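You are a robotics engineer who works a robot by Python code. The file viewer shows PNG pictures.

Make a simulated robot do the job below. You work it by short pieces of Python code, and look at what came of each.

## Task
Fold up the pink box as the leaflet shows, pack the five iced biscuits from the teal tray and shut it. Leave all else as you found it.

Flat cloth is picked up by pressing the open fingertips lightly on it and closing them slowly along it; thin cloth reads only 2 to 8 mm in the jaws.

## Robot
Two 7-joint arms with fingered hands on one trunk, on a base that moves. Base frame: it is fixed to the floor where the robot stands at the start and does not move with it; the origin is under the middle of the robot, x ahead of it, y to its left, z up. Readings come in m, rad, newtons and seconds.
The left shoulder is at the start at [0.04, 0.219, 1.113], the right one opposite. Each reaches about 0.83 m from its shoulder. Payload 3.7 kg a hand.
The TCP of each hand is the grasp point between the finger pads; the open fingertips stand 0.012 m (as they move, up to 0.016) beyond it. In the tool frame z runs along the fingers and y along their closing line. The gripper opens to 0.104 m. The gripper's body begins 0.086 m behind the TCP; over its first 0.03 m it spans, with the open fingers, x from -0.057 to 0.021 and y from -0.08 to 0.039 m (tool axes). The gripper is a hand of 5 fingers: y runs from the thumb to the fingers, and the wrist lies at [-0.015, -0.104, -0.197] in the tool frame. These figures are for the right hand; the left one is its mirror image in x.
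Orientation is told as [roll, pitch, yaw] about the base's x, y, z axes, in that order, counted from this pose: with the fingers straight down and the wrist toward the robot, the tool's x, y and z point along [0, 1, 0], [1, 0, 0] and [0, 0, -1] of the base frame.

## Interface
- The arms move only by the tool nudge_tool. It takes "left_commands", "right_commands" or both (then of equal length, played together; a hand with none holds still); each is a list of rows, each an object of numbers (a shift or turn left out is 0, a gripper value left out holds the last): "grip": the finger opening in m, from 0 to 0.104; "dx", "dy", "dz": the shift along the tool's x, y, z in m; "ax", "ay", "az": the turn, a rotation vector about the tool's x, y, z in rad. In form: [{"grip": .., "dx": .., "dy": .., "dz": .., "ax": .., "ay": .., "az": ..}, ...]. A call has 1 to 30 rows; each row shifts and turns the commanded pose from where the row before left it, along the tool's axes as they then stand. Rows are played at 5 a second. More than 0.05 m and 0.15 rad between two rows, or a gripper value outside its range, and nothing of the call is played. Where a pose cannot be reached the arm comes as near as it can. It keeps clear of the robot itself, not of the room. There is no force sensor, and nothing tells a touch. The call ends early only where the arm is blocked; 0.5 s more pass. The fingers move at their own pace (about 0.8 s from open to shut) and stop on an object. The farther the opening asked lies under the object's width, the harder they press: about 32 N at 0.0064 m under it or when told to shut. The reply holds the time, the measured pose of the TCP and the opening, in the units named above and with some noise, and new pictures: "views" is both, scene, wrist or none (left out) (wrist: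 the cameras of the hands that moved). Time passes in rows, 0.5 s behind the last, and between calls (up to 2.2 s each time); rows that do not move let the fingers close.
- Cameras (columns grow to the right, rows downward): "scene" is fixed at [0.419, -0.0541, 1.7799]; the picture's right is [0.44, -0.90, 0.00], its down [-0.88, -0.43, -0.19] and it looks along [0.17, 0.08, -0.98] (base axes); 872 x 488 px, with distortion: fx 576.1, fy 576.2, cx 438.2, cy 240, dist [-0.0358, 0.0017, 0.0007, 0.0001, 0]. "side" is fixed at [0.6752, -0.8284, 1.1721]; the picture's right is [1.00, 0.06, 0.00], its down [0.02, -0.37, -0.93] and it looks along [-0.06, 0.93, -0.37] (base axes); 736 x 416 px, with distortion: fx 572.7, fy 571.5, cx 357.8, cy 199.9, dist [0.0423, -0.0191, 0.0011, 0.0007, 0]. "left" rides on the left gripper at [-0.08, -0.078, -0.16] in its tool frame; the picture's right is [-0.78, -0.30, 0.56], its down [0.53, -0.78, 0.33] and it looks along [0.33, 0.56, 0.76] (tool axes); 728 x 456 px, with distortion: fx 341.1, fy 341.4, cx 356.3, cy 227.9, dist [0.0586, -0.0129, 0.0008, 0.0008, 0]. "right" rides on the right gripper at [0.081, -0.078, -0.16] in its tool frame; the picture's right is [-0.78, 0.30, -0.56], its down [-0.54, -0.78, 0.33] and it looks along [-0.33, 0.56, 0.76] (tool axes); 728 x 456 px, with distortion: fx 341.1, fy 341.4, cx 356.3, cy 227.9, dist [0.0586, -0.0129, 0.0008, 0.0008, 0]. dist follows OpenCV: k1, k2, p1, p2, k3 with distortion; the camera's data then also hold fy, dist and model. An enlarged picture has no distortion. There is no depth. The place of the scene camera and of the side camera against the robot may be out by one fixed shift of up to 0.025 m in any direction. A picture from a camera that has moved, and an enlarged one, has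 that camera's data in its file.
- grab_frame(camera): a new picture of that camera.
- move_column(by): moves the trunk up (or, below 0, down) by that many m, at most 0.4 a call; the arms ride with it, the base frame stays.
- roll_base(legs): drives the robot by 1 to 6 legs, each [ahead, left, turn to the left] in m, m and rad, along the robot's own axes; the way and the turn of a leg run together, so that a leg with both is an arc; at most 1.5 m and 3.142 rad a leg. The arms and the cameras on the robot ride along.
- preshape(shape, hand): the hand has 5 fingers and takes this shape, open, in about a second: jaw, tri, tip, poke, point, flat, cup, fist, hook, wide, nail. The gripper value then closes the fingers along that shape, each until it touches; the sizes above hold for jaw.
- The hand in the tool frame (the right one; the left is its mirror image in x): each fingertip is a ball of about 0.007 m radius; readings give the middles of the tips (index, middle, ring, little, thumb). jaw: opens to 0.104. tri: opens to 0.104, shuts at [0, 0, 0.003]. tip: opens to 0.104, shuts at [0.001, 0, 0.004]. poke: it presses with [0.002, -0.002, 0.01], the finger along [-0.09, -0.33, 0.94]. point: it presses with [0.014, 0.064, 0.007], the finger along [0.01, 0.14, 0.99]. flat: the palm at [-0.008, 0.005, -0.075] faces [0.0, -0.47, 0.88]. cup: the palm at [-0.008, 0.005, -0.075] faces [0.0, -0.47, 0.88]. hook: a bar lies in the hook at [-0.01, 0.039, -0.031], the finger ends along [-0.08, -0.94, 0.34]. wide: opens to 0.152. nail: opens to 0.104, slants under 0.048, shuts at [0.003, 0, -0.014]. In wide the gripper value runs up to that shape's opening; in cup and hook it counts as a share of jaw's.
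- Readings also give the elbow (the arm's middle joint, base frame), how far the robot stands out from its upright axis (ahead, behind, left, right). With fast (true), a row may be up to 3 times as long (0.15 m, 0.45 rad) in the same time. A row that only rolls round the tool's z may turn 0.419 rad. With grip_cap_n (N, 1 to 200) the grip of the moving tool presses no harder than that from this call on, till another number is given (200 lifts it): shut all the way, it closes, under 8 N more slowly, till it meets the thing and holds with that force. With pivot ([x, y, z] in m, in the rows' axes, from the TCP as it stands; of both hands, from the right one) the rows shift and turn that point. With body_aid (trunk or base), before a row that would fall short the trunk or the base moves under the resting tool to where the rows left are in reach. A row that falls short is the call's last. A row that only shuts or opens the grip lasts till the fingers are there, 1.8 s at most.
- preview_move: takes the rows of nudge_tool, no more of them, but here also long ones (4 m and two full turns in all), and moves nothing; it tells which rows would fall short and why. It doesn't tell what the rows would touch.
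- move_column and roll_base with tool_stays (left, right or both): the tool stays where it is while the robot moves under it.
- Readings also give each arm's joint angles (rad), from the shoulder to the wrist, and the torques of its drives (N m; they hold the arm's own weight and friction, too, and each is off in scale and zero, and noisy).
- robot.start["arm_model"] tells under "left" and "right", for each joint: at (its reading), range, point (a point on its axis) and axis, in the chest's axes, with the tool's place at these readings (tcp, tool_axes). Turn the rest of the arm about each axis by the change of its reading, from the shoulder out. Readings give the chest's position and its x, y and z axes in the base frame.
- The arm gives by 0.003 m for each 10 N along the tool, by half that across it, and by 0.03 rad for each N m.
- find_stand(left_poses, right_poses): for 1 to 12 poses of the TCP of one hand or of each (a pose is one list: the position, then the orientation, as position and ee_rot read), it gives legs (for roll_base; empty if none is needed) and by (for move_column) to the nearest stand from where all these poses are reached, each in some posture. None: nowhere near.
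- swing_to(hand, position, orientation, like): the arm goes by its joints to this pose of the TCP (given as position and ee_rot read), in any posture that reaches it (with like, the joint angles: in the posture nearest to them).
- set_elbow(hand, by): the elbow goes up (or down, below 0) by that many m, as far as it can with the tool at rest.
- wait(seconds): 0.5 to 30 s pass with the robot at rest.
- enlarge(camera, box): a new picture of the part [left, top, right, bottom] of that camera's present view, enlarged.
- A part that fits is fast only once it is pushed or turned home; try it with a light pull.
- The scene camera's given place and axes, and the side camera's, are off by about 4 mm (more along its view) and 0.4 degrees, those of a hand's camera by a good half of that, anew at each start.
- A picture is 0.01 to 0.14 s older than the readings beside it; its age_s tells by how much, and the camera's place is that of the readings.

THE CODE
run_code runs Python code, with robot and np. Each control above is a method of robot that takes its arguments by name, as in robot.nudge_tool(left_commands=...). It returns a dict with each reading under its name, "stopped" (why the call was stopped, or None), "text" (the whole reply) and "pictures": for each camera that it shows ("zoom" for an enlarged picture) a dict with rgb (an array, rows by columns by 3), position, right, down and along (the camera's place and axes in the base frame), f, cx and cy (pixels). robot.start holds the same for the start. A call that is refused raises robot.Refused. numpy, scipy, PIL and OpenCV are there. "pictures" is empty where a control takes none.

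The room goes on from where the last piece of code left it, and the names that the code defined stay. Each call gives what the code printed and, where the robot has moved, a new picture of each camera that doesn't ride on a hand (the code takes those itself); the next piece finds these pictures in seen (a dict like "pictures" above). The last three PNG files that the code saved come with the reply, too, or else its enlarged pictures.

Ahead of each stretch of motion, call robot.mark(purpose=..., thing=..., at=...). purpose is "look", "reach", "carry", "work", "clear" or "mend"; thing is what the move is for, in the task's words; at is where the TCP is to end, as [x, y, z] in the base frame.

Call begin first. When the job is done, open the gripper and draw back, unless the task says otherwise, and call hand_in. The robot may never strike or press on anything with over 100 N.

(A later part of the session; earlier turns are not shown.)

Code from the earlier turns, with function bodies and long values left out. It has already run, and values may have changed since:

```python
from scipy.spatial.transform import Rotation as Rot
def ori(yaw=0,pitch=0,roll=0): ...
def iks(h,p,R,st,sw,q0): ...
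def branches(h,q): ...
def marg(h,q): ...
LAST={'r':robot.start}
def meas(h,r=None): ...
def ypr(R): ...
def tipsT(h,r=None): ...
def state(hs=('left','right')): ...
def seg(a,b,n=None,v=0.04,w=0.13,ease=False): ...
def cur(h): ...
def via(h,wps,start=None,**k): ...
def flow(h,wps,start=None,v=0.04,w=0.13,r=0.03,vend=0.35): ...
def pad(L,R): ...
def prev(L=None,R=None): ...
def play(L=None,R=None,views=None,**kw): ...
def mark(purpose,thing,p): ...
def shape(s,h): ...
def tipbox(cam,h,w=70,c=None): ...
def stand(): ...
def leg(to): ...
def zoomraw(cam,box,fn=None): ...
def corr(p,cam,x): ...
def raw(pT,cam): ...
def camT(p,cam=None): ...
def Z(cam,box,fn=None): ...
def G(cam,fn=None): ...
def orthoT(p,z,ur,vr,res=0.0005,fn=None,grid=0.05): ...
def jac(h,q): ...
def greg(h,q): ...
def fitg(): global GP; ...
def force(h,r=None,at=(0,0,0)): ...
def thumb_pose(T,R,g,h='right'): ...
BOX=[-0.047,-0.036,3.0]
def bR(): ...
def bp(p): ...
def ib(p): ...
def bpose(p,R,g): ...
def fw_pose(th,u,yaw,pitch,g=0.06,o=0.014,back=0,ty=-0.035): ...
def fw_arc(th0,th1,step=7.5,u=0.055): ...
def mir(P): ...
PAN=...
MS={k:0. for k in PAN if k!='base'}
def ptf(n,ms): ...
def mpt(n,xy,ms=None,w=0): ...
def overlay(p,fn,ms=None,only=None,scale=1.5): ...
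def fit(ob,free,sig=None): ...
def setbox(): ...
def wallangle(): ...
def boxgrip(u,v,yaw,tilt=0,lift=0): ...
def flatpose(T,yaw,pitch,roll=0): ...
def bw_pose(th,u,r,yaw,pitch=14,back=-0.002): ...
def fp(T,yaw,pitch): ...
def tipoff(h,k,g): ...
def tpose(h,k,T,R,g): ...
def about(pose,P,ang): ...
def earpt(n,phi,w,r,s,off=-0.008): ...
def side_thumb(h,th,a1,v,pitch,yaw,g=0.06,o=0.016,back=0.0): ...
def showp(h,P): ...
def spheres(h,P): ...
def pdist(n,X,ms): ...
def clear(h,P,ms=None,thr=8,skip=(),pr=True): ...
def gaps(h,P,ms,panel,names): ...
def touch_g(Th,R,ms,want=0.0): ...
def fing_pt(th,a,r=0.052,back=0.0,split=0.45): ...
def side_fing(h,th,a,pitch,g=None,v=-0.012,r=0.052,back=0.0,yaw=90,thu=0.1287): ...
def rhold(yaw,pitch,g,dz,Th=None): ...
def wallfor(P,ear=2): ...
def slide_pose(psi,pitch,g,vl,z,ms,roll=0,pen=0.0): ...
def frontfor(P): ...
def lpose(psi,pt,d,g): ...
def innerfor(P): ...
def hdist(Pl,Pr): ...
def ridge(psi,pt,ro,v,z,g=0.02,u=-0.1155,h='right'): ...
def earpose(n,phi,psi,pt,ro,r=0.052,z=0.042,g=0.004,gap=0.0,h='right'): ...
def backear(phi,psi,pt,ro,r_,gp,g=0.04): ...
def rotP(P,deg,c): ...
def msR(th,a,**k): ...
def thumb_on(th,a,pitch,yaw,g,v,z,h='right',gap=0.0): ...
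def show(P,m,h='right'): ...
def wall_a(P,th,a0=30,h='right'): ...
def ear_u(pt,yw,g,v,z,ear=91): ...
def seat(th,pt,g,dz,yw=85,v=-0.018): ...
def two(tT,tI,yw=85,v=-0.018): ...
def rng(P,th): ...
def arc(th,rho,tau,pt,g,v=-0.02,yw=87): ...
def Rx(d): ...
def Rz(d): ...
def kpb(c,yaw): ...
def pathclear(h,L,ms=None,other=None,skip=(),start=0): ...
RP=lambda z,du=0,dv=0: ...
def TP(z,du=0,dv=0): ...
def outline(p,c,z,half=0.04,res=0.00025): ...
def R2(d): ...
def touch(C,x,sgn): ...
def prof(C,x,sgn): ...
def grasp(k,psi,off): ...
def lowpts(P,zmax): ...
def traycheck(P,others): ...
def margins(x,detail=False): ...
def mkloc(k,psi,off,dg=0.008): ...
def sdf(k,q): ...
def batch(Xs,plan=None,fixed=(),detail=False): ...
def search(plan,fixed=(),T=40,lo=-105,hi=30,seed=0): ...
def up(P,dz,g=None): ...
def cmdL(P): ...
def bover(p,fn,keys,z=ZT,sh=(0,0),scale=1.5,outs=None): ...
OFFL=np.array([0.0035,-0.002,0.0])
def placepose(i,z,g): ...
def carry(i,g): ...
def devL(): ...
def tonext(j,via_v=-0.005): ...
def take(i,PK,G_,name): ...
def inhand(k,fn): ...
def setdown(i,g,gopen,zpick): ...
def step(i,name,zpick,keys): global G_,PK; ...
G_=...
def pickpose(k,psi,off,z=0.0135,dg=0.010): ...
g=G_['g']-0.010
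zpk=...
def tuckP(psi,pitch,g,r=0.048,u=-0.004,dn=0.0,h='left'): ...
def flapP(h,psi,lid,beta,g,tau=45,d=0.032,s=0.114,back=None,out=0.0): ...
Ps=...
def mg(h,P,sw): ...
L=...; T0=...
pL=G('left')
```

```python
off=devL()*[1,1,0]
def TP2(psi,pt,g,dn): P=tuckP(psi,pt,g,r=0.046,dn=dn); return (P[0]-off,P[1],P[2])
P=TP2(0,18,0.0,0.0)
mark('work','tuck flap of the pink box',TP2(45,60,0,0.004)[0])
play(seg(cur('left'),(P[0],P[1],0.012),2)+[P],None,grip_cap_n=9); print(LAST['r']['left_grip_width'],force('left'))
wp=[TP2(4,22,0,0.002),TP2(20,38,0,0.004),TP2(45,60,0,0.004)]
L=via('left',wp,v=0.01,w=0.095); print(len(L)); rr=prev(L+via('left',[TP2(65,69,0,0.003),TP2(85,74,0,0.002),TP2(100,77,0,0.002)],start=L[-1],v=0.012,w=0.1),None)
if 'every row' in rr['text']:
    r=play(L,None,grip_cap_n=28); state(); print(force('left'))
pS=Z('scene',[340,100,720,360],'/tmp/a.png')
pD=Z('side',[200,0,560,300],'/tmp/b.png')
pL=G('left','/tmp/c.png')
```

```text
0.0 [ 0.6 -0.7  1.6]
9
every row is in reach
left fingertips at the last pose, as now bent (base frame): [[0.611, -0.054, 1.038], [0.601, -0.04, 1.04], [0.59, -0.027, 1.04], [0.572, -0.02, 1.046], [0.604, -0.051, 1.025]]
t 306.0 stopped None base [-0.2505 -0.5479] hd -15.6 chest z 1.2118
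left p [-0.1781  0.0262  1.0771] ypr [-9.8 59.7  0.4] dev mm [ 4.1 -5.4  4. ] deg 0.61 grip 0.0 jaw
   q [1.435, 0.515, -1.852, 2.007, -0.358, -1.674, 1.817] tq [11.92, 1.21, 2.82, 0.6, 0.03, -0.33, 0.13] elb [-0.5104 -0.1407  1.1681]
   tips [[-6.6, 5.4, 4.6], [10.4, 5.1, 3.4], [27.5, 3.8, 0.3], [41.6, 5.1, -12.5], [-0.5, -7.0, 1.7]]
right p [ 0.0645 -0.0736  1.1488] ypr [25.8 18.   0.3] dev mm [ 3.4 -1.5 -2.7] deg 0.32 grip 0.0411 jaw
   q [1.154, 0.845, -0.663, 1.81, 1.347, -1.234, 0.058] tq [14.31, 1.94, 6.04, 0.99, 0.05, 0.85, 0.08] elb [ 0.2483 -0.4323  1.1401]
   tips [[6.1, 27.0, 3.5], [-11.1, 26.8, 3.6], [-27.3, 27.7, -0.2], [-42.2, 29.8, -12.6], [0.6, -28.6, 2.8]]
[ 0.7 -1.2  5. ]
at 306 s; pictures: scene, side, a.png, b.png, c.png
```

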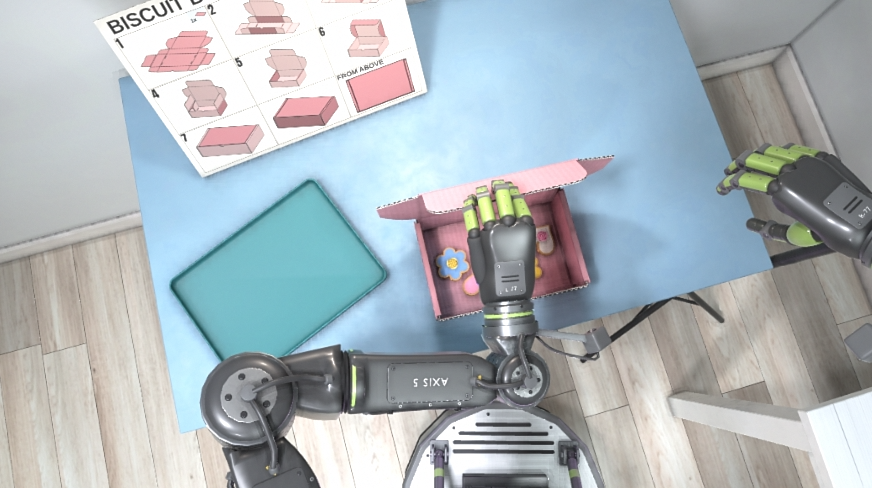

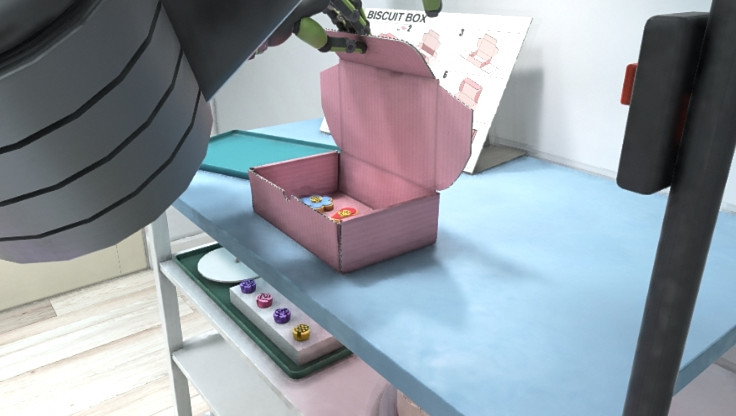

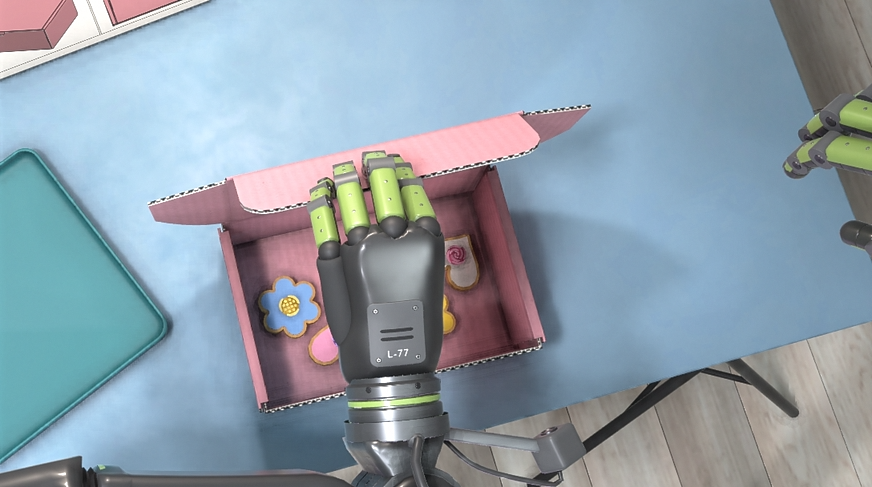

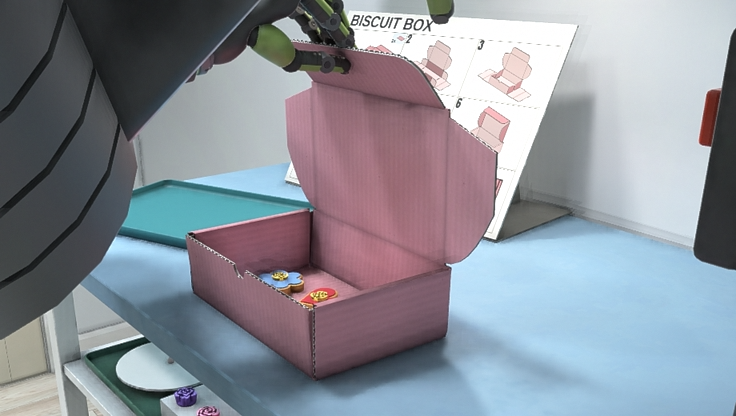

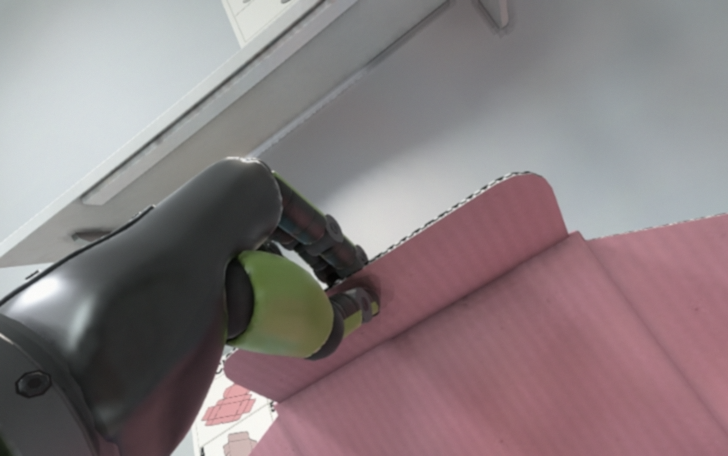

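```python
print(PAN['tuck'][3],PAN['lid'][3])
ob=[(pS,(590,107),'flapR',(169,267)),(pS,(149,204),'flapL',(-169,267)),(pS,(541,346),'front',(117,-145)),(pS,(262,410),'front',(-117,-145)),(pS,(221,228),'sideL',(-189,78)),(pS,(497,167),'sideR',(189,78)),
(pS,(523,113),'lid',(109,294)),(pS,(227,179),'lid',(-109,294)),
(pD,(316,379),'sideR',(120,-78)),(pD,(447,336),'sideR',(120,78)),(pD,(451,267),'sideR',(189,78)),(pD,(190,234),'front',(-117,-145)),(pD,(193,291),'front',(-117,-76)),(pD,(496,153),'flapR',(169,267)),(pD,(286,98),'flapL',(-169,267)),(pD,(449,109),'lid',(109,294))]
MS['tuck']=45; MS['yaw']=0
fit(ob,['u','v','z','yaw','rx','ry','front','back','lid'])
fit([(pS,(480,164),'tuck',(60,357)),(pS,(290,206),'tuck',(-65,357)),(pD,(385,54),'tuck',(65,357))],['tuck'])
overlay(pS,'/tmp/a.png'); overlay(pD,'/tmp/b.png')
```

```text
[(-105, 294), (-105, 338), (-99, 351), (-85, 357), (85, 357), (99, 351), (105, 338), (105, 294)] [(-109, 145), (-109, 294), (109, 294), (109, 145)]
{'u': -177.5, 'v': -16.7, 'z': 1.2, 'yaw': -2.3, 'rx': -0.2, 'ry': -0.0, 'front': 87.6, 'back': 84.7, 'lid': 7.7} res mm [2.  1.4 0.4 2.3 0.9 2.4 0.9 0.2 3.  1.6 2.2 1.3 3.1 2.  0.6 0.3]
{'tuck': 38.4} res mm [4.4 8.8 2.4]
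at 306 s; pictures: a.png, b.png
```

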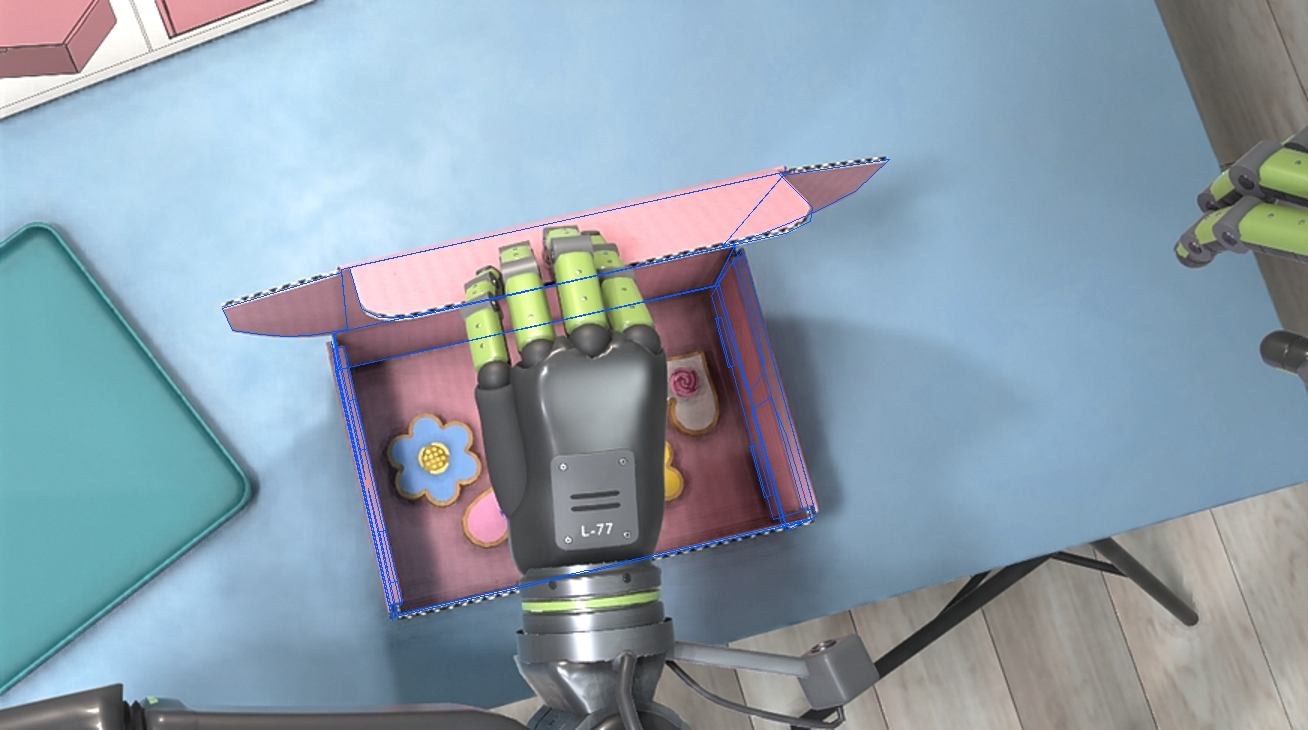

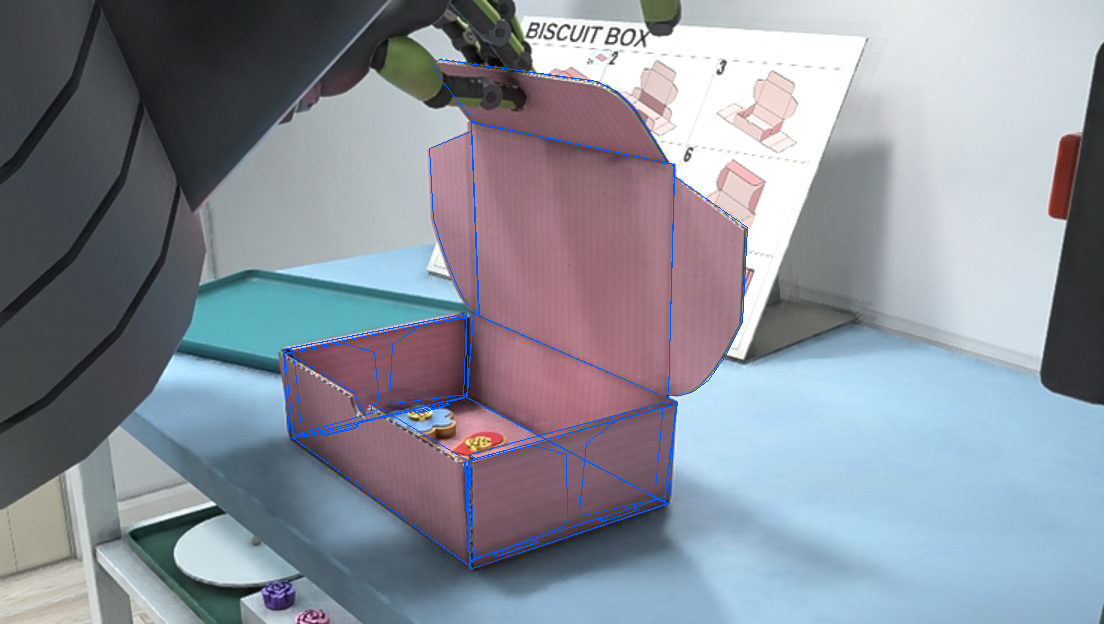

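```python
MS.update(z=0,rx=0,ry=0); setbox()
Rt,tt=ptf('tuck',MS); p,Rm=meas('left'); pin=p+Rm@np.array([0,-0.001,0.0035]); loc=(pin-tt)@Rt*1e3; print(np.round(loc,1))
A=cur('left'); ax=bR()[:,0]; psi0=MS['tuck']
def TP3(psi,dpt,lid,dn):
    ms=dict(MS); ms.update(tuck=psi,lid=lid); Rt2,t2=ptf('tuck',ms); X=t2+Rt2@loc/1e3
    R=Rot.from_rotvec(ax*np.radians(dpt)).as_matrix()@A[1]
    return (X-R@np.array([0,-0.001,0.0035])-np.array([0.0025,-0.003,dn]),R,0.0)
print(np.round((TP3(psi0,0,7.7,0.004)[0]-A[0])*1e3,1))
wp=[TP3(55,10,7,0.004),TP3(72,16,6,0.003),TP3(88,19,5,0.003),TP3(101,21,4,0.003)]
L=via('left',wp,v=0.008,w=0.08); print(len(L)); rr=prev(L,None)
if 'every row' in rr['text']:
    mark('work','tuck flap of the pink box',wp[-1][0])
    r=play(L,None,grip_cap_n=13); state(); print(force('left'))
pS=Z('scene',[340,100,720,360],'/tmp/a.png')
pD=Z('side',[200,0,560,300],'/tmp/b.png')
pL=G('left','/tmp/c.png')
```

```text
[ -2.1 339.7   1. ]
[ 1.6 -2.3  0. ]
9
every row is in reach
left fingertips at the last pose, as now bent (base frame): [[0.621, -0.051, 1.035], [0.61, -0.039, 1.036], [0.598, -0.025, 1.037], [0.581, -0.02, 1.041], [0.614, -0.049, 1.024]]
t 308.2 stopped None base [-0.2504 -0.5478] hd -15.7 chest z 1.2118
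left p [-0.1763  0.0206  1.0362] ypr [-9.2 81.3  2.8] dev mm [ 4.6 -3.3  5.7] deg 0.55 grip 0.0 jaw
   q [1.203, 0.429, -1.96, 1.731, -0.916, -1.773, 1.92] tq [10.45, 1.2, 2.06, 1.38, 0.51, -0.1, -0.08] elb [-0.4913 -0.1555  1.0993]
   tips [[-4.5, 5.5, 5.8], [10.6, 4.9, 3.2], [27.2, 4.5, -0.8], [41.6, 5.1, -12.5], [0.3, -7.8, 2.6]]
right p [ 0.0645 -0.0735  1.1489] ypr [25.5 18.   0.2] dev mm [ 3.5 -1.4 -2.6] deg 0.24 grip 0.0411 jaw
   q [1.154, 0.845, -0.663, 1.81, 1.349, -1.234, 0.058] tq [14.11, 2.33, 5.91, 1.59, -0.08, 0.92, 0.1] elb [ 0.2483 -0.4323  1.1401]
   tips [[6.1, 27.0, 3.5], [-11.1, 26.8, 3.6], [-27.3, 27.7, -0.2], [-42.2, 29.8, -12.6], [0.6, -28.6, 2.8]]
[1.7 0.6 7.1]
at 308 s; pictures: scene, side, a.png, b.png, c.png
```

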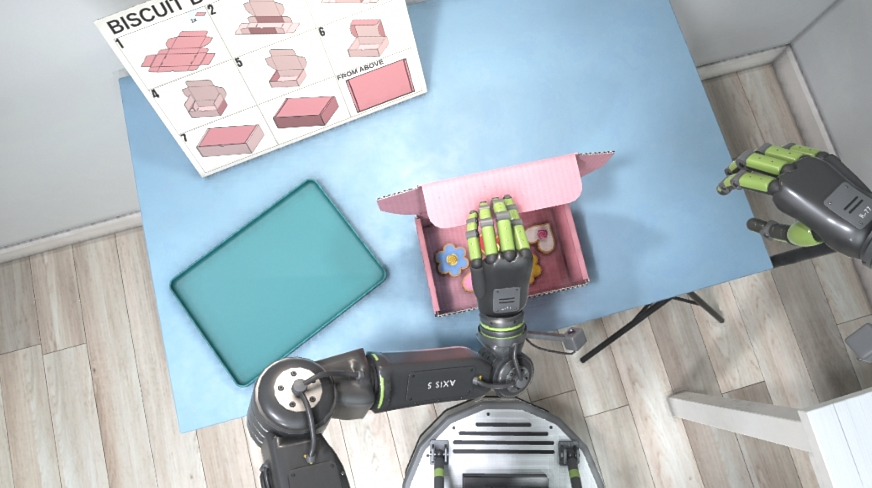

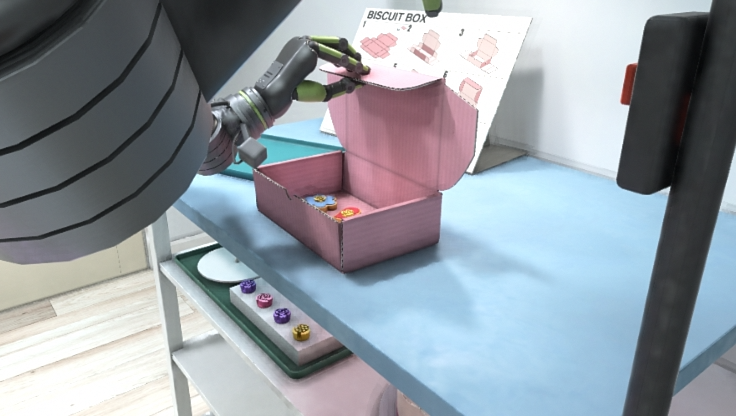

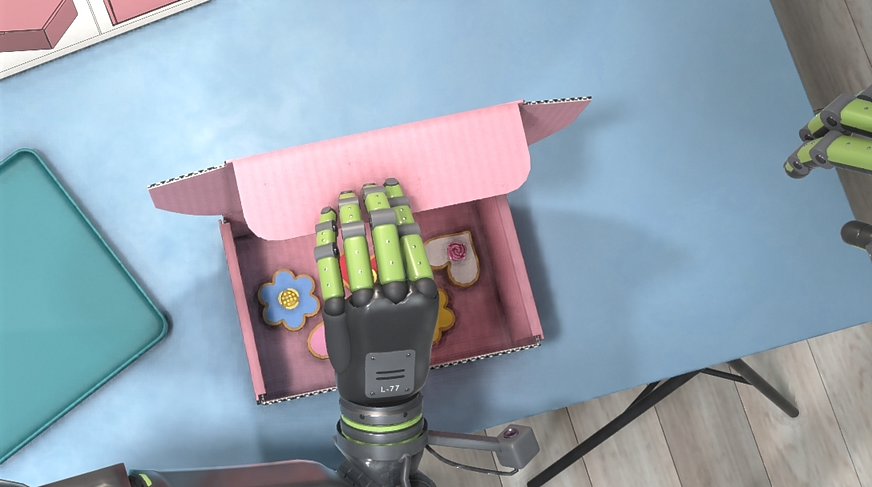

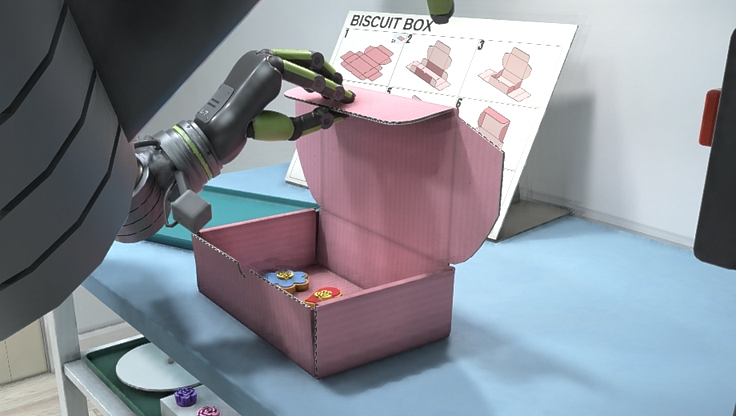

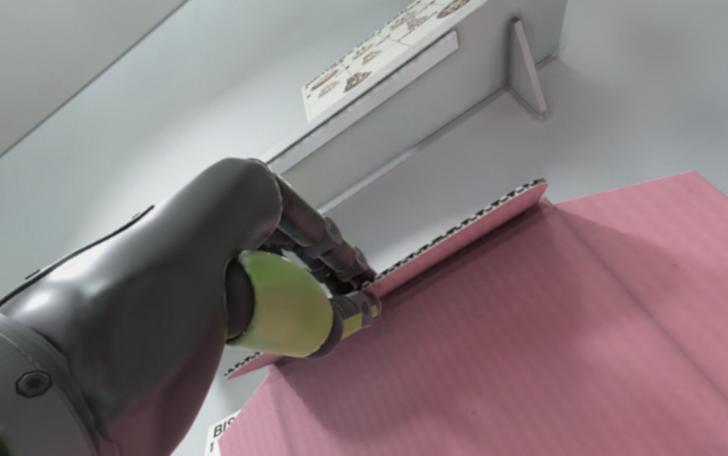

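```python
ob=[(pS,(591,99),'flapR',(169,267)),(pS,(149,188),'flapL',(-169,267)),(pS,(539,342),'front',(117,-145)),(pS,(258,403),'front',(-117,-145)),(pS,(221,222),'sideL',(-189,78)),
(pS,(522,102),'lid',(109,294)),(pS,(226,162),'lid',(-109,294)),
(pD,(318,377),'sideR',(120,-78)),(pD,(449,335),'sideR',(120,78)),(pD,(455,267),'sideR',(189,78)),(pD,(503,151),'flapR',(169,267)),(pD,(457,108),'lid',(109,294))]
fit(ob,['u','v','yaw','front','back','lid']); MS['tuck']=95
fit([(pD,(385,121),'tuck',(85,357))],['tuck']); setbox()
def mg2(h,P,sw,st):
    q,e,pts=iks(h,P[0],P[1],st,np.radians(sw),np.array([0.8,0.5,-0.8,1.6,0.0,-1.4,1.8])); a,b=branches(h,q); q=a if a[5]<0 else b
    return '%s%.1f%s'%('' if e<0.003 else 'FAR',marg(h,q),np.round(q[4:],1))
FK=[(0,0,25,12),(45,0,25,6),(92,0,25,-22),(90,42,55,-22)]
for st in (stand(),(-0.205,-0.485,-3,1.212),(-0.205,-0.52,-3,1.212)):
    print(np.round(st,3))
    for psi,lid,tau,b in FK:
        print('  ',psi,lid,' | '.join(' '.join(mg2(h,flapP(h,psi,lid,b,0,tau=tau,d=0.036,s=0.108,back=None if lid==0 else 89)[0],sw,st) for sw in (20,55)) for h in ('left','right')))
```

```text
{'u': -177.3, 'v': -10.7, 'yaw': -3.2, 'front': 86.7, 'back': 88.7, 'lid': -0.2} res mm [0.9 2.6 1.1 3.  3.  0.1 0.9 2.4 0.7 2.6 1.  1.2]
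{'tuck': 98.6} res mm [0.2]
[ -0.25   -0.548 -15.698   1.212]
   0 0 0.8[ 1.  -0.9  0.7] 0.8[ 1.1 -0.5  1.1] | 0.6[ 1.3 -0.9  0.3] 0.9[ 1.7 -0.6  0.4]
   45 0 0.4[-0.3 -1.1  1.8] 0.4[-0.2 -1.3  2.4] | 0.6[-0.  -0.9  1.6] 0.7[-0.  -0.9  2.2]
   92 0 0.4[-0.6 -1.6  2.3] 0.2[-0.2 -1.8  2.8] | 0.4[-0.4 -1.3  2.2] 0.3[-0.1 -1.5  2.7]
   90 42 0.4[-0.9 -1.4  2.6] -0.0[-0.7 -1.8  3. ] | 0.5[-0.7 -1.   2.5] 0.1[-0.6 -1.3  2.9]
[-0.205 -0.485 -3.     1.212]
   0 0 0.7[ 1.  -1.   0.6] 0.7[ 1.2 -0.5  1. ] | 0.7[ 1.1 -1.   0.6] 0.7[ 1.2 -0.5  0.9]
   45 0 0.3[-0.2 -1.1  1.8] 0.3[-0.2 -1.2  2.4] | 0.3[-0.2 -1.1  1.8] 0.3[-0.2 -1.2  2.4]
   92 0 0.4[-0.6 -1.6  2.3] 0.2[-0.3 -1.8  2.8] | 0.4[-0.6 -1.6  2.3] 0.2[-0.3 -1.8  2.8]
   90 42 0.4[-0.9 -1.3  2.6] -0.0[-0.7 -1.7  3. ] | 0.3[-0.9 -1.3  2.6] -0.0[-0.7 -1.7  3. ]
[-0.205 -0.52  -3.     1.212]
   0 0 0.7[ 1.1 -1.   0.6] 0.9[ 1.3 -0.5  0.8] | 0.7[ 1.1 -1.   0.6] 0.9[ 1.3 -0.5  0.8]
   45 0 0.5[-0.2 -1.1  1.8] 0.5[-0.2 -1.2  2.4] | 0.4[-0.2 -1.1  1.8] 0.4[-0.2 -1.2  2.4]
   92 0 0.5[-0.5 -1.5  2.3] 0.3[-0.2 -1.7  2.7] | 0.5[-0.5 -1.5  2.3] 0.3[-0.2 -1.7  2.7]
   90 42 0.4[-0.9 -1.3  2.6] 0.0[-0.7 -1.6  3. ] | 0.4[-0.9 -1.2  2.6] 0.0[-0.7 -1.6  3. ]
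at 308 s; pictures: none, as the robot has not moved
```

```python
import inspect
state()
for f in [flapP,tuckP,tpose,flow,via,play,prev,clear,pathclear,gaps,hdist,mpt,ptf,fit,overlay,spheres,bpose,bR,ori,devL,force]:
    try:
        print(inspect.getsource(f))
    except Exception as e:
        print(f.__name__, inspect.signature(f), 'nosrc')
print(MS); print(BOX)
Z('scene',[340,100,720,360],'a.png'); Z('side',[200,0,560,300],'b.png')
```

```text
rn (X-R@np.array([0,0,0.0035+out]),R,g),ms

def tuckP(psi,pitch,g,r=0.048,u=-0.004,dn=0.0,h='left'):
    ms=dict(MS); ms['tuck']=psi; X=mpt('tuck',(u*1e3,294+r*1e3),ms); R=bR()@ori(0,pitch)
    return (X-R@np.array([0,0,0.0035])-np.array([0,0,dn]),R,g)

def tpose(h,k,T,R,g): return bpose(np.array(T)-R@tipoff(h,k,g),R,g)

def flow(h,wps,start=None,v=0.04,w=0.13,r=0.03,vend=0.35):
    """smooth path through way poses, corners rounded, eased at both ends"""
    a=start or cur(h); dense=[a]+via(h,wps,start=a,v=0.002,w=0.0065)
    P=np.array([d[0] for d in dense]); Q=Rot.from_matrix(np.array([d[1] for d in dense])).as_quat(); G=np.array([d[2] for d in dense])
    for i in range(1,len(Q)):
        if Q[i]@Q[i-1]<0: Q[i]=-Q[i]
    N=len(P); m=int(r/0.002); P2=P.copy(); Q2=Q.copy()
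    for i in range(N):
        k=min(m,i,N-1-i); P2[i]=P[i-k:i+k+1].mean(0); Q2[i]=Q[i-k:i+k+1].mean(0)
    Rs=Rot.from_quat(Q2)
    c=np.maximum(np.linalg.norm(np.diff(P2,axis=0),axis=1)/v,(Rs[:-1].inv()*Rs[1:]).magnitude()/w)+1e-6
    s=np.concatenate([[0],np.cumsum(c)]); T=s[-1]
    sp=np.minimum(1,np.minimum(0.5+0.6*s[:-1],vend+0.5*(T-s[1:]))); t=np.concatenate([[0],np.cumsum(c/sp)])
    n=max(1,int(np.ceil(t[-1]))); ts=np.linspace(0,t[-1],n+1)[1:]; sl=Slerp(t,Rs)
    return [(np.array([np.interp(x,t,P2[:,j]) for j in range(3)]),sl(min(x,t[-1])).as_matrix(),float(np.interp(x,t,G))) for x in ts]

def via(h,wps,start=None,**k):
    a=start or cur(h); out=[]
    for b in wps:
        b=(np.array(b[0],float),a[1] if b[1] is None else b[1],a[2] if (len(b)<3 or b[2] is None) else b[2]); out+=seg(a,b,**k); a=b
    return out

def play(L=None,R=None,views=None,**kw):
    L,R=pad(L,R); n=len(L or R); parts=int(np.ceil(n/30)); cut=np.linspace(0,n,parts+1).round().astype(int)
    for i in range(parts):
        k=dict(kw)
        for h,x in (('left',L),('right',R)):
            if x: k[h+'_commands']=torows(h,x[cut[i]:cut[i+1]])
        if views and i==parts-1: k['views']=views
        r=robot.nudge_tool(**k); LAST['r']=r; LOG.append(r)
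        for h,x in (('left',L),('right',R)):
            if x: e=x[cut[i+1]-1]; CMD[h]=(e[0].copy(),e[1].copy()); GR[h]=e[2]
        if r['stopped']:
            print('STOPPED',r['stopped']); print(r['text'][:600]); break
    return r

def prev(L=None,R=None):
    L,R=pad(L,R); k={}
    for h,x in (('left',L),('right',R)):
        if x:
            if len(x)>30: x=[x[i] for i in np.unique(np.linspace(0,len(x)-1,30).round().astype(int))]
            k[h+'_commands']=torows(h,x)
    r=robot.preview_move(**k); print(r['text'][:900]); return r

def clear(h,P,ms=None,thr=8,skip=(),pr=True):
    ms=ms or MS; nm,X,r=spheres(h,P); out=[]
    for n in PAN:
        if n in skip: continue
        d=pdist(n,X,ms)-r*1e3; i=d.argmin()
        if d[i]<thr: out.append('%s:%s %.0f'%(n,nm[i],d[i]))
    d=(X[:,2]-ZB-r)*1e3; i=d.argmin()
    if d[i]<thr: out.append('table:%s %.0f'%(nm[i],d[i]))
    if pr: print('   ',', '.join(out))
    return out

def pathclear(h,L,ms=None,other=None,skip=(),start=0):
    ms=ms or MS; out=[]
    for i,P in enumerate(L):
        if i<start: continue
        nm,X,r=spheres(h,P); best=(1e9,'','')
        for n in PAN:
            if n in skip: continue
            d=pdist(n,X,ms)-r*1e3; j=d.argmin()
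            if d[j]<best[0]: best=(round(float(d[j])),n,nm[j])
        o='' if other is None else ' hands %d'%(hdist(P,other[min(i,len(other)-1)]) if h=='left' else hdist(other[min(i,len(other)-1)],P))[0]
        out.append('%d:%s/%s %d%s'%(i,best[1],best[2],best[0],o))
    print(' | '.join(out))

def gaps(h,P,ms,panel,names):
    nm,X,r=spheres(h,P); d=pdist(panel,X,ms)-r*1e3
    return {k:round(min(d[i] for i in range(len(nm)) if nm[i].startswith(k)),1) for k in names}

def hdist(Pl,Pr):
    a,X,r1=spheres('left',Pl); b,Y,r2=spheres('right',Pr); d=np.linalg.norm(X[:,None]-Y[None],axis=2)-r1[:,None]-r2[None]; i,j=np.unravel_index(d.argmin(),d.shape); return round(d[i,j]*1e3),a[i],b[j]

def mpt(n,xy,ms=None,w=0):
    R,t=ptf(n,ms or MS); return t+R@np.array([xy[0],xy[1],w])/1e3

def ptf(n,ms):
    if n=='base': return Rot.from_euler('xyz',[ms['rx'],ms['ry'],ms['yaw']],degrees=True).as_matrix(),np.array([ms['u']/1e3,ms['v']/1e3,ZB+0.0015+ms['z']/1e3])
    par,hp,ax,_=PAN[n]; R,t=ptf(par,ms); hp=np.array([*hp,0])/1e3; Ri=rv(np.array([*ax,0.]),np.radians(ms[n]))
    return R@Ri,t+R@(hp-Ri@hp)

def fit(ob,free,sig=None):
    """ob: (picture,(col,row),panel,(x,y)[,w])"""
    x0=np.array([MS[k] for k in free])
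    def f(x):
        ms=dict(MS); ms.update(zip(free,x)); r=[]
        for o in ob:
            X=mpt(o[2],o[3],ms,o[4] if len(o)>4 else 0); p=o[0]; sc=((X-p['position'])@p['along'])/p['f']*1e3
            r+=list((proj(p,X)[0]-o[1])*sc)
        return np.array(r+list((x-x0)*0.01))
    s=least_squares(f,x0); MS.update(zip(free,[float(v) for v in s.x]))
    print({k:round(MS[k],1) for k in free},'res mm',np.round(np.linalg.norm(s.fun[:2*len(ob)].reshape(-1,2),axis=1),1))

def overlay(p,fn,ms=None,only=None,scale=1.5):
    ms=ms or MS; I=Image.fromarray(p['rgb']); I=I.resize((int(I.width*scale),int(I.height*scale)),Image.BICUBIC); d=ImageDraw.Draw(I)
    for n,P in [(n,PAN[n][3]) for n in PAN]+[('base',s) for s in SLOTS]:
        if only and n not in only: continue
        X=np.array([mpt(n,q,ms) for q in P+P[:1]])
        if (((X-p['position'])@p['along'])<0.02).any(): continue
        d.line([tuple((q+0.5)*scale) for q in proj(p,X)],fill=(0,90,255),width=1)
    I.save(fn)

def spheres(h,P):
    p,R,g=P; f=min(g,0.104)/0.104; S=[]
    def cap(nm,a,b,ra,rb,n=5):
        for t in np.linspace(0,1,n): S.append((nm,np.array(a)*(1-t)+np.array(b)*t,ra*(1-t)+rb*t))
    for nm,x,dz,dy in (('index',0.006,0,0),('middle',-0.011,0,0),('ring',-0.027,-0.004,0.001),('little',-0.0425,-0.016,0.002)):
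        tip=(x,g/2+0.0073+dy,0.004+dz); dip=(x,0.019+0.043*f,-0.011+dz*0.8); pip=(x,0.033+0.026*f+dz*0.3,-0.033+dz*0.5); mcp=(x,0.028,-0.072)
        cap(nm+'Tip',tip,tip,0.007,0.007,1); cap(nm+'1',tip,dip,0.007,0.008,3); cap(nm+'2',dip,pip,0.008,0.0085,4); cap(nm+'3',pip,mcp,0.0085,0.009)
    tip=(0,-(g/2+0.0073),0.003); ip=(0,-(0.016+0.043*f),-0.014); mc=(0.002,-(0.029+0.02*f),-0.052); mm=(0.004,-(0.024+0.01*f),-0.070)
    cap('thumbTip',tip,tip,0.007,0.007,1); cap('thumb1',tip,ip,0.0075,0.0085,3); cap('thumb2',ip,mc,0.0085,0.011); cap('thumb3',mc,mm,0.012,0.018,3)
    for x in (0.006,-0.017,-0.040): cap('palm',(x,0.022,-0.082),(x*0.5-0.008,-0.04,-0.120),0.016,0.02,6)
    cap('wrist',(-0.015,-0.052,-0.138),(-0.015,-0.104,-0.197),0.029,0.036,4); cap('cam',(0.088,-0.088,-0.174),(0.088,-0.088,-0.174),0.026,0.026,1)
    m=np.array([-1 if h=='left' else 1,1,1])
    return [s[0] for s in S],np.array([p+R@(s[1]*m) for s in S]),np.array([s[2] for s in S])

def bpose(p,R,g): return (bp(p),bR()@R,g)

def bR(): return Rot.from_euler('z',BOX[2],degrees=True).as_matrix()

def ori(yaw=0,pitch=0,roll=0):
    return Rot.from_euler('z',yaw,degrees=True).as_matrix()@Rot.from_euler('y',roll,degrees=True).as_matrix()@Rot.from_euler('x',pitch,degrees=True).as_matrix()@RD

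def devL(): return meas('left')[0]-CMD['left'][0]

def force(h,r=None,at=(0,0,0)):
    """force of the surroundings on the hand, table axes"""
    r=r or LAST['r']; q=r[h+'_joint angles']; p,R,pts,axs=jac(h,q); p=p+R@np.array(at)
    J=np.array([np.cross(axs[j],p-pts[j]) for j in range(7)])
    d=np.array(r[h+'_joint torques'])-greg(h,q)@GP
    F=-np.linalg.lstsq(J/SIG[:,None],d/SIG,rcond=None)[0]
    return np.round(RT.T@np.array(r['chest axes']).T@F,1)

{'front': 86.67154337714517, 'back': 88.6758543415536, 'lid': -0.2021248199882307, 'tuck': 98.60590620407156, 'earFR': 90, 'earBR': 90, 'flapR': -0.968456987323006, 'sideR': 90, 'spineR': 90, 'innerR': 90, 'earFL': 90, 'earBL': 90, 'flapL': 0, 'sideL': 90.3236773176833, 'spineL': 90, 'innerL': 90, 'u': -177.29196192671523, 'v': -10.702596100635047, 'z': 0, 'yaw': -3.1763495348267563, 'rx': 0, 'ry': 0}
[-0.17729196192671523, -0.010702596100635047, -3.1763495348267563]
at 308 s; pictures: a.png, b.png
```

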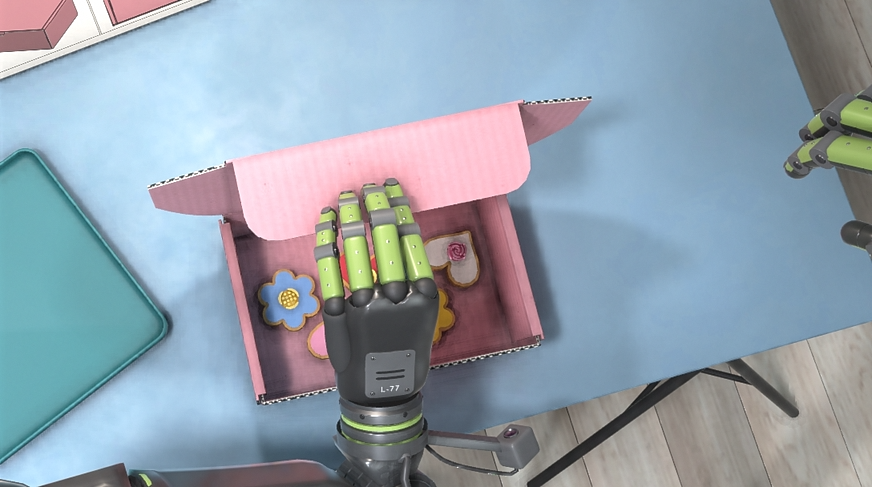

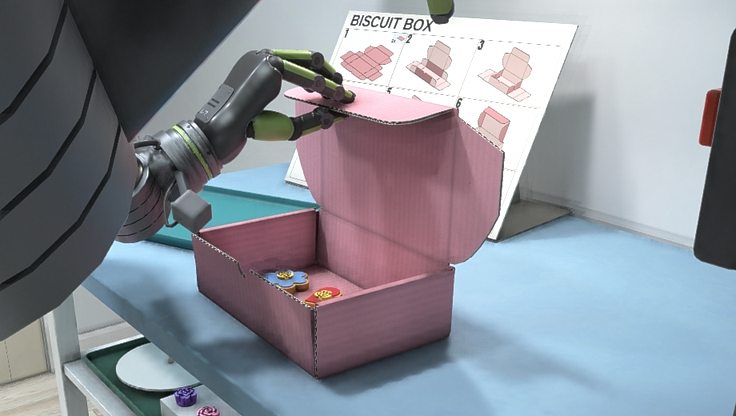

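```python
state()
```

```text
t 308.2 stopped None base [-0.2504 -0.5478] hd -15.7 chest z 1.2118
left p [-0.1763  0.0206  1.0362] ypr [-9.2 81.3  2.8] dev mm [ 4.6 -3.3  5.7] deg 0.55 grip 0.0 jaw
   q [1.203, 0.429, -1.96, 1.731, -0.916, -1.773, 1.92] tq [10.45, 1.2, 2.06, 1.38, 0.51, -0.1, -0.08] elb [-0.4913 -0.1555  1.0993]
   tips [[-4.5, 5.5, 5.8], [10.6, 4.9, 3.2], [27.2, 4.5, -0.8], [41.6, 5.1, -12.5], [0.3, -7.8, 2.6]]
right p [ 0.0645 -0.0735  1.1489] ypr [25.5 18.   0.2] dev mm [ 3.5 -1.4 -2.6] deg 0.24 grip 0.0411 jaw
   q [1.154, 0.845, -0.663, 1.81, 1.349, -1.234, 0.058] tq [14.11, 2.33, 5.91, 1.59, -0.08, 0.92, 0.1] elb [ 0.2483 -0.4323  1.1401]
   tips [[6.1, 27.0, 3.5], [-11.1, 26.8, 3.6], [-27.3, 27.7, -0.2], [-42.2, 29.8, -12.6], [0.6, -28.6, 2.8]]
at 308 s; pictures: none, as the robot has not moved
```

```python
for k,v in PAN.items(): print(k,v)
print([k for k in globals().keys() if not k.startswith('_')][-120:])
Z('scene',[150,0,480,170],'a.png'); Z('side',[330,0,500,130],'b.png'); G('scene','c.png')
```

```text
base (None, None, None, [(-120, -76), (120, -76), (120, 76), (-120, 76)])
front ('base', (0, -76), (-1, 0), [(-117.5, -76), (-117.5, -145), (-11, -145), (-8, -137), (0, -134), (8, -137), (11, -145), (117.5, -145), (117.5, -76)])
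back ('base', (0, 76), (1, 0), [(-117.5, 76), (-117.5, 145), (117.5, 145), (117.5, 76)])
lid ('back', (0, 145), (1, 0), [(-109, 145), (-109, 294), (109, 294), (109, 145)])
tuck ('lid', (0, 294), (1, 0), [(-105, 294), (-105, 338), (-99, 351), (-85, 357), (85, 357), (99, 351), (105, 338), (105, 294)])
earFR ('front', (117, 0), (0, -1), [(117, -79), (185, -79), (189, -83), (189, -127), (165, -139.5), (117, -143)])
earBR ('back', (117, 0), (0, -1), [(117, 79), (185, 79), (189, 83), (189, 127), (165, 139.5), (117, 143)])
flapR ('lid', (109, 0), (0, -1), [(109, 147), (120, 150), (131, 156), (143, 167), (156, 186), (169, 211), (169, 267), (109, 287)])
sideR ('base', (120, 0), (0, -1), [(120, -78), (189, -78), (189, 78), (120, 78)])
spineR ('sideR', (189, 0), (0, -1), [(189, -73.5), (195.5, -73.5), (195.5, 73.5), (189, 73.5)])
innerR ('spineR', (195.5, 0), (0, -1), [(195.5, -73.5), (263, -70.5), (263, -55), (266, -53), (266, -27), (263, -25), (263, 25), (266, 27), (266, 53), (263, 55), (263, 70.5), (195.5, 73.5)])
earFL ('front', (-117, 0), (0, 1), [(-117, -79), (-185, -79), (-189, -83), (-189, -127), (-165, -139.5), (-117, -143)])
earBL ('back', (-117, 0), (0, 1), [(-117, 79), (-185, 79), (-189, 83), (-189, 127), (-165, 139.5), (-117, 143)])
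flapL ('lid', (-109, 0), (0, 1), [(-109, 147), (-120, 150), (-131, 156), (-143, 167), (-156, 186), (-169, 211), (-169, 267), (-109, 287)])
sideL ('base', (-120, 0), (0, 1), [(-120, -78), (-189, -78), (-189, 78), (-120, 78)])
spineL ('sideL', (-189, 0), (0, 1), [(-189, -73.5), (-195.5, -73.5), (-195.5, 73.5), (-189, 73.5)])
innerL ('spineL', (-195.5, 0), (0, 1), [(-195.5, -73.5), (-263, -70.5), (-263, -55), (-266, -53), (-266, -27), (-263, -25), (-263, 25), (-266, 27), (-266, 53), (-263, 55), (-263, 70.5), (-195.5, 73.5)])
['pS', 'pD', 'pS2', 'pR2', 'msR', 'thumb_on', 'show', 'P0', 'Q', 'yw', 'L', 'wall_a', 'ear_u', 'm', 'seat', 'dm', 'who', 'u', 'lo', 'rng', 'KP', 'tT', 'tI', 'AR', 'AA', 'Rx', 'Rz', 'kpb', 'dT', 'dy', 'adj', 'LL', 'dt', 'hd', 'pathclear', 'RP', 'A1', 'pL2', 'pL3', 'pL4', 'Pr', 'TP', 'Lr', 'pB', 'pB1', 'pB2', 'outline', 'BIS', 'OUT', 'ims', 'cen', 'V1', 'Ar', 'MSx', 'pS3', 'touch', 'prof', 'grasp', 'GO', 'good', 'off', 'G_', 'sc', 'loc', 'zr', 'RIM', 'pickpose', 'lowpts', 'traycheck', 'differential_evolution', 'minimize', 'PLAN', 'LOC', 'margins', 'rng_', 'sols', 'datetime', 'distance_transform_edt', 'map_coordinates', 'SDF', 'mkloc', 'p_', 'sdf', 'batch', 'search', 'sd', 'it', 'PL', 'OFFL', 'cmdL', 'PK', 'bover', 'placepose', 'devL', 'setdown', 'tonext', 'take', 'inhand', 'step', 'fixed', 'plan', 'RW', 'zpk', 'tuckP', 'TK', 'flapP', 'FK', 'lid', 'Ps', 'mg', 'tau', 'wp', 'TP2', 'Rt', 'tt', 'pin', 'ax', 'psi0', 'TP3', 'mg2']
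at 308 s; pictures: a.png, b.png, c.png
```

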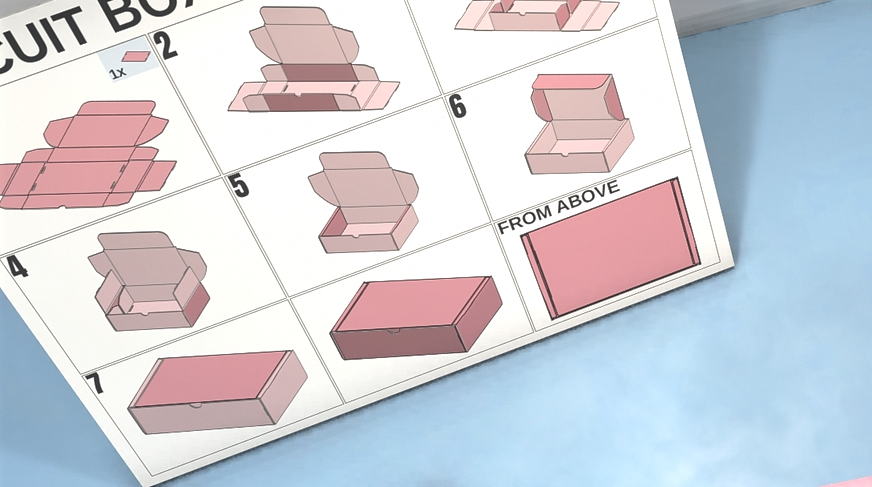

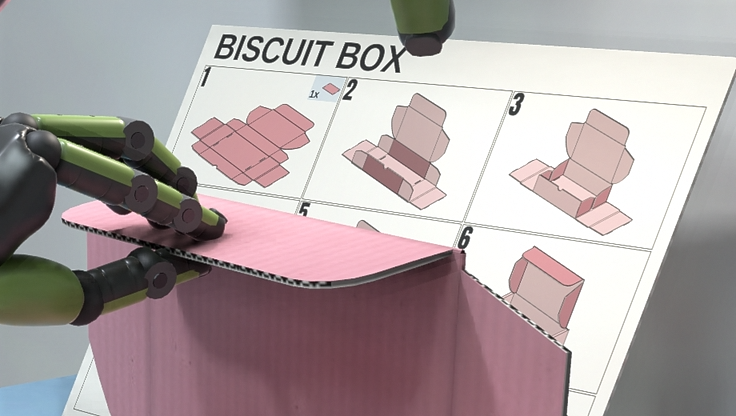

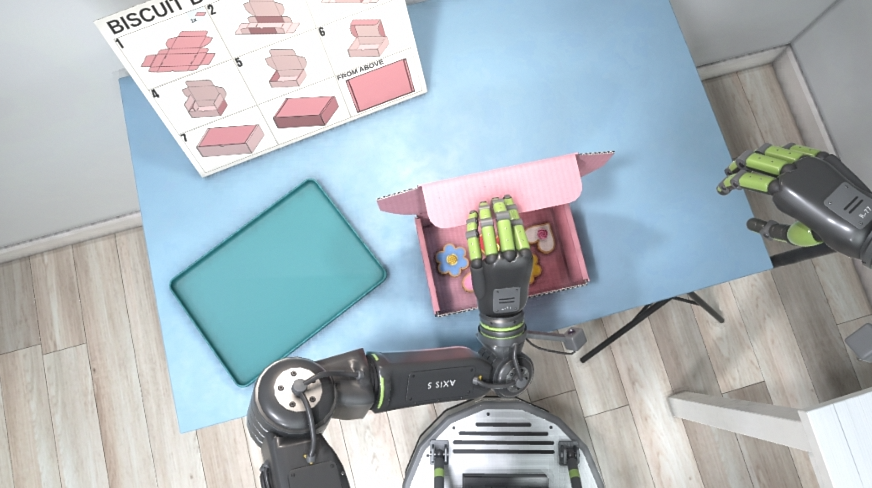

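```python
print(FK)
msr=dict(MS); msr.update(back=85.5,tuck=55)
MS0=dict(MS); MS.update(back=86.5)
for h in ('left','right'):
    for nm,a in (('hov',dict(psi=0,lid=0,beta=12,g=0.06,tau=25,d=0.036,s=0.108,out=0.05)),('pin',dict(psi=0,lid=0,beta=12,g=0.0,tau=25,d=0.036,s=0.108)),
                 ('45',dict(psi=45,lid=0,beta=6,g=0.0,tau=25,d=0.036,s=0.108)),('92',dict(psi=92,lid=0,beta=-22,g=0.0,tau=25,d=0.036,s=0.108)),('end',dict(psi=90,lid=42,beta=-22,g=0.0,tau=55,d=0.036,s=0.108,back=89))):
        P,ms=flapP(h,**a); ms['tuck']=55
        print(h,nm,np.round(P[0],3),np.round(ypr(P[1]),0),'wrist',np.round(P[0]+P[1]@np.array([0.015 if h=='left' else -0.015,-0.104,-0.197]),3),[mg2(h,P,sw,stand()) for sw in (15,40,65)])
        clear(h,P,ms,thr=14)
MS.update(MS0)
print(OFFL)
```

```text
[(0, 0, 25, 12), (45, 0, 25, 6), (92, 0, 25, -22), (90, 42, 55, -22)]
left hov [-0.365  0.077  1.022] [  4.   4. -65.] wrist [-0.534 -0.053  1.09 ] ['0.8[ 1.  -1.1  0.6]', '0.8[ 1.2 -0.8  0.8]', '0.8[ 1.3 -0.5  1. ]']
    
left pin [-0.32   0.084  1.001] [  4.   4. -65.] wrist [-0.489 -0.046  1.068] ['0.7[ 0.9 -1.   0.7]', '0.8[ 1.1 -0.7  0.9]', '0.8[ 1.1 -0.4  1.2]']
    flapL:thumb1 -2
left 45 [-0.31   0.056  1.003] [ 47.   1. -62.] wrist [-0.357 -0.148  1.08 ] ['0.4[-0.3 -1.2  1.7]', '0.4[-0.2 -1.3  2.1]', '0.4[-0.1 -1.3  2.5]']
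    flapL:thumb1 -2
left 92 [-0.283  0.043  1.003] [ 89. -22. -62.] wrist [-0.265 -0.159  1.096] ['0.4[-0.6 -1.6  2.2]', '0.2[-0.4 -1.8  2.5]', '0.1[-0.1 -1.8  2.9]']
    flapL:thumb1 -2
left end [-0.289 -0.029  0.951] [ 87. -22. -76.] wrist [-0.278 -0.248  0.99 ] ['0.4[-1.  -1.3  2.6]', '0.2[-0.8 -1.6  2.8]', '-0.1[-0.6 -1.8 -3.1]']
    flapL:thumb1 -2, sideL:littleTip 12, spineL:littleTip 11
right hov [0.019 0.056 1.022] [-11.   4.  65.] wrist [ 0.173 -0.092  1.09 ] ['0.6[ 1.2 -1.1  0.3]', '0.8[ 1.6 -0.8  0.4]', '0.9[ 2.  -0.6  0.3]']
    
right pin [-0.025  0.067  1.001] [-11.   4.  65.] wrist [ 0.129 -0.08   1.068] ['0.6[ 1.2 -1.   0.3]', '0.8[ 1.5 -0.8  0.4]', '0.9[ 1.9 -0.5  0.4]']
    flapR:thumb1 -2
right 45 [-0.038  0.041  1.003] [-53.   1.  62.] wrist [-0.014 -0.167  1.08 ] ['0.5[-0.  -1.   1.5]', '0.8[ 0. -1.  2.]', '0.6[ 0.  -1.   2.4]']
    flapR:thumb1 -2
right 92 [-0.066  0.031  1.003] [-95. -22.  62.] wrist [-0.107 -0.168  1.096] ['0.4[-0.4 -1.3  2.1]', '0.6[-0.2 -1.4  2.4]', '0.2[ 0.  -1.5  2.8]']
    flapR:thumb1 -2
right end [-0.068 -0.041  0.951] [-93. -22.  76.] wrist [-0.103 -0.258  0.99 ] ['0.5[-0.8 -1.   2.4]', '0.3[-0.7 -1.2  2.7]', '-0.1[-0.5 -1.4  3.1]']
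    flapR:thumb1 -2, sideR:littleTip 12, spineR:littleTip 11
[ 0.0035 -0.002   0.    ]
at 308 s; pictures: none, as the robot has not moved
```

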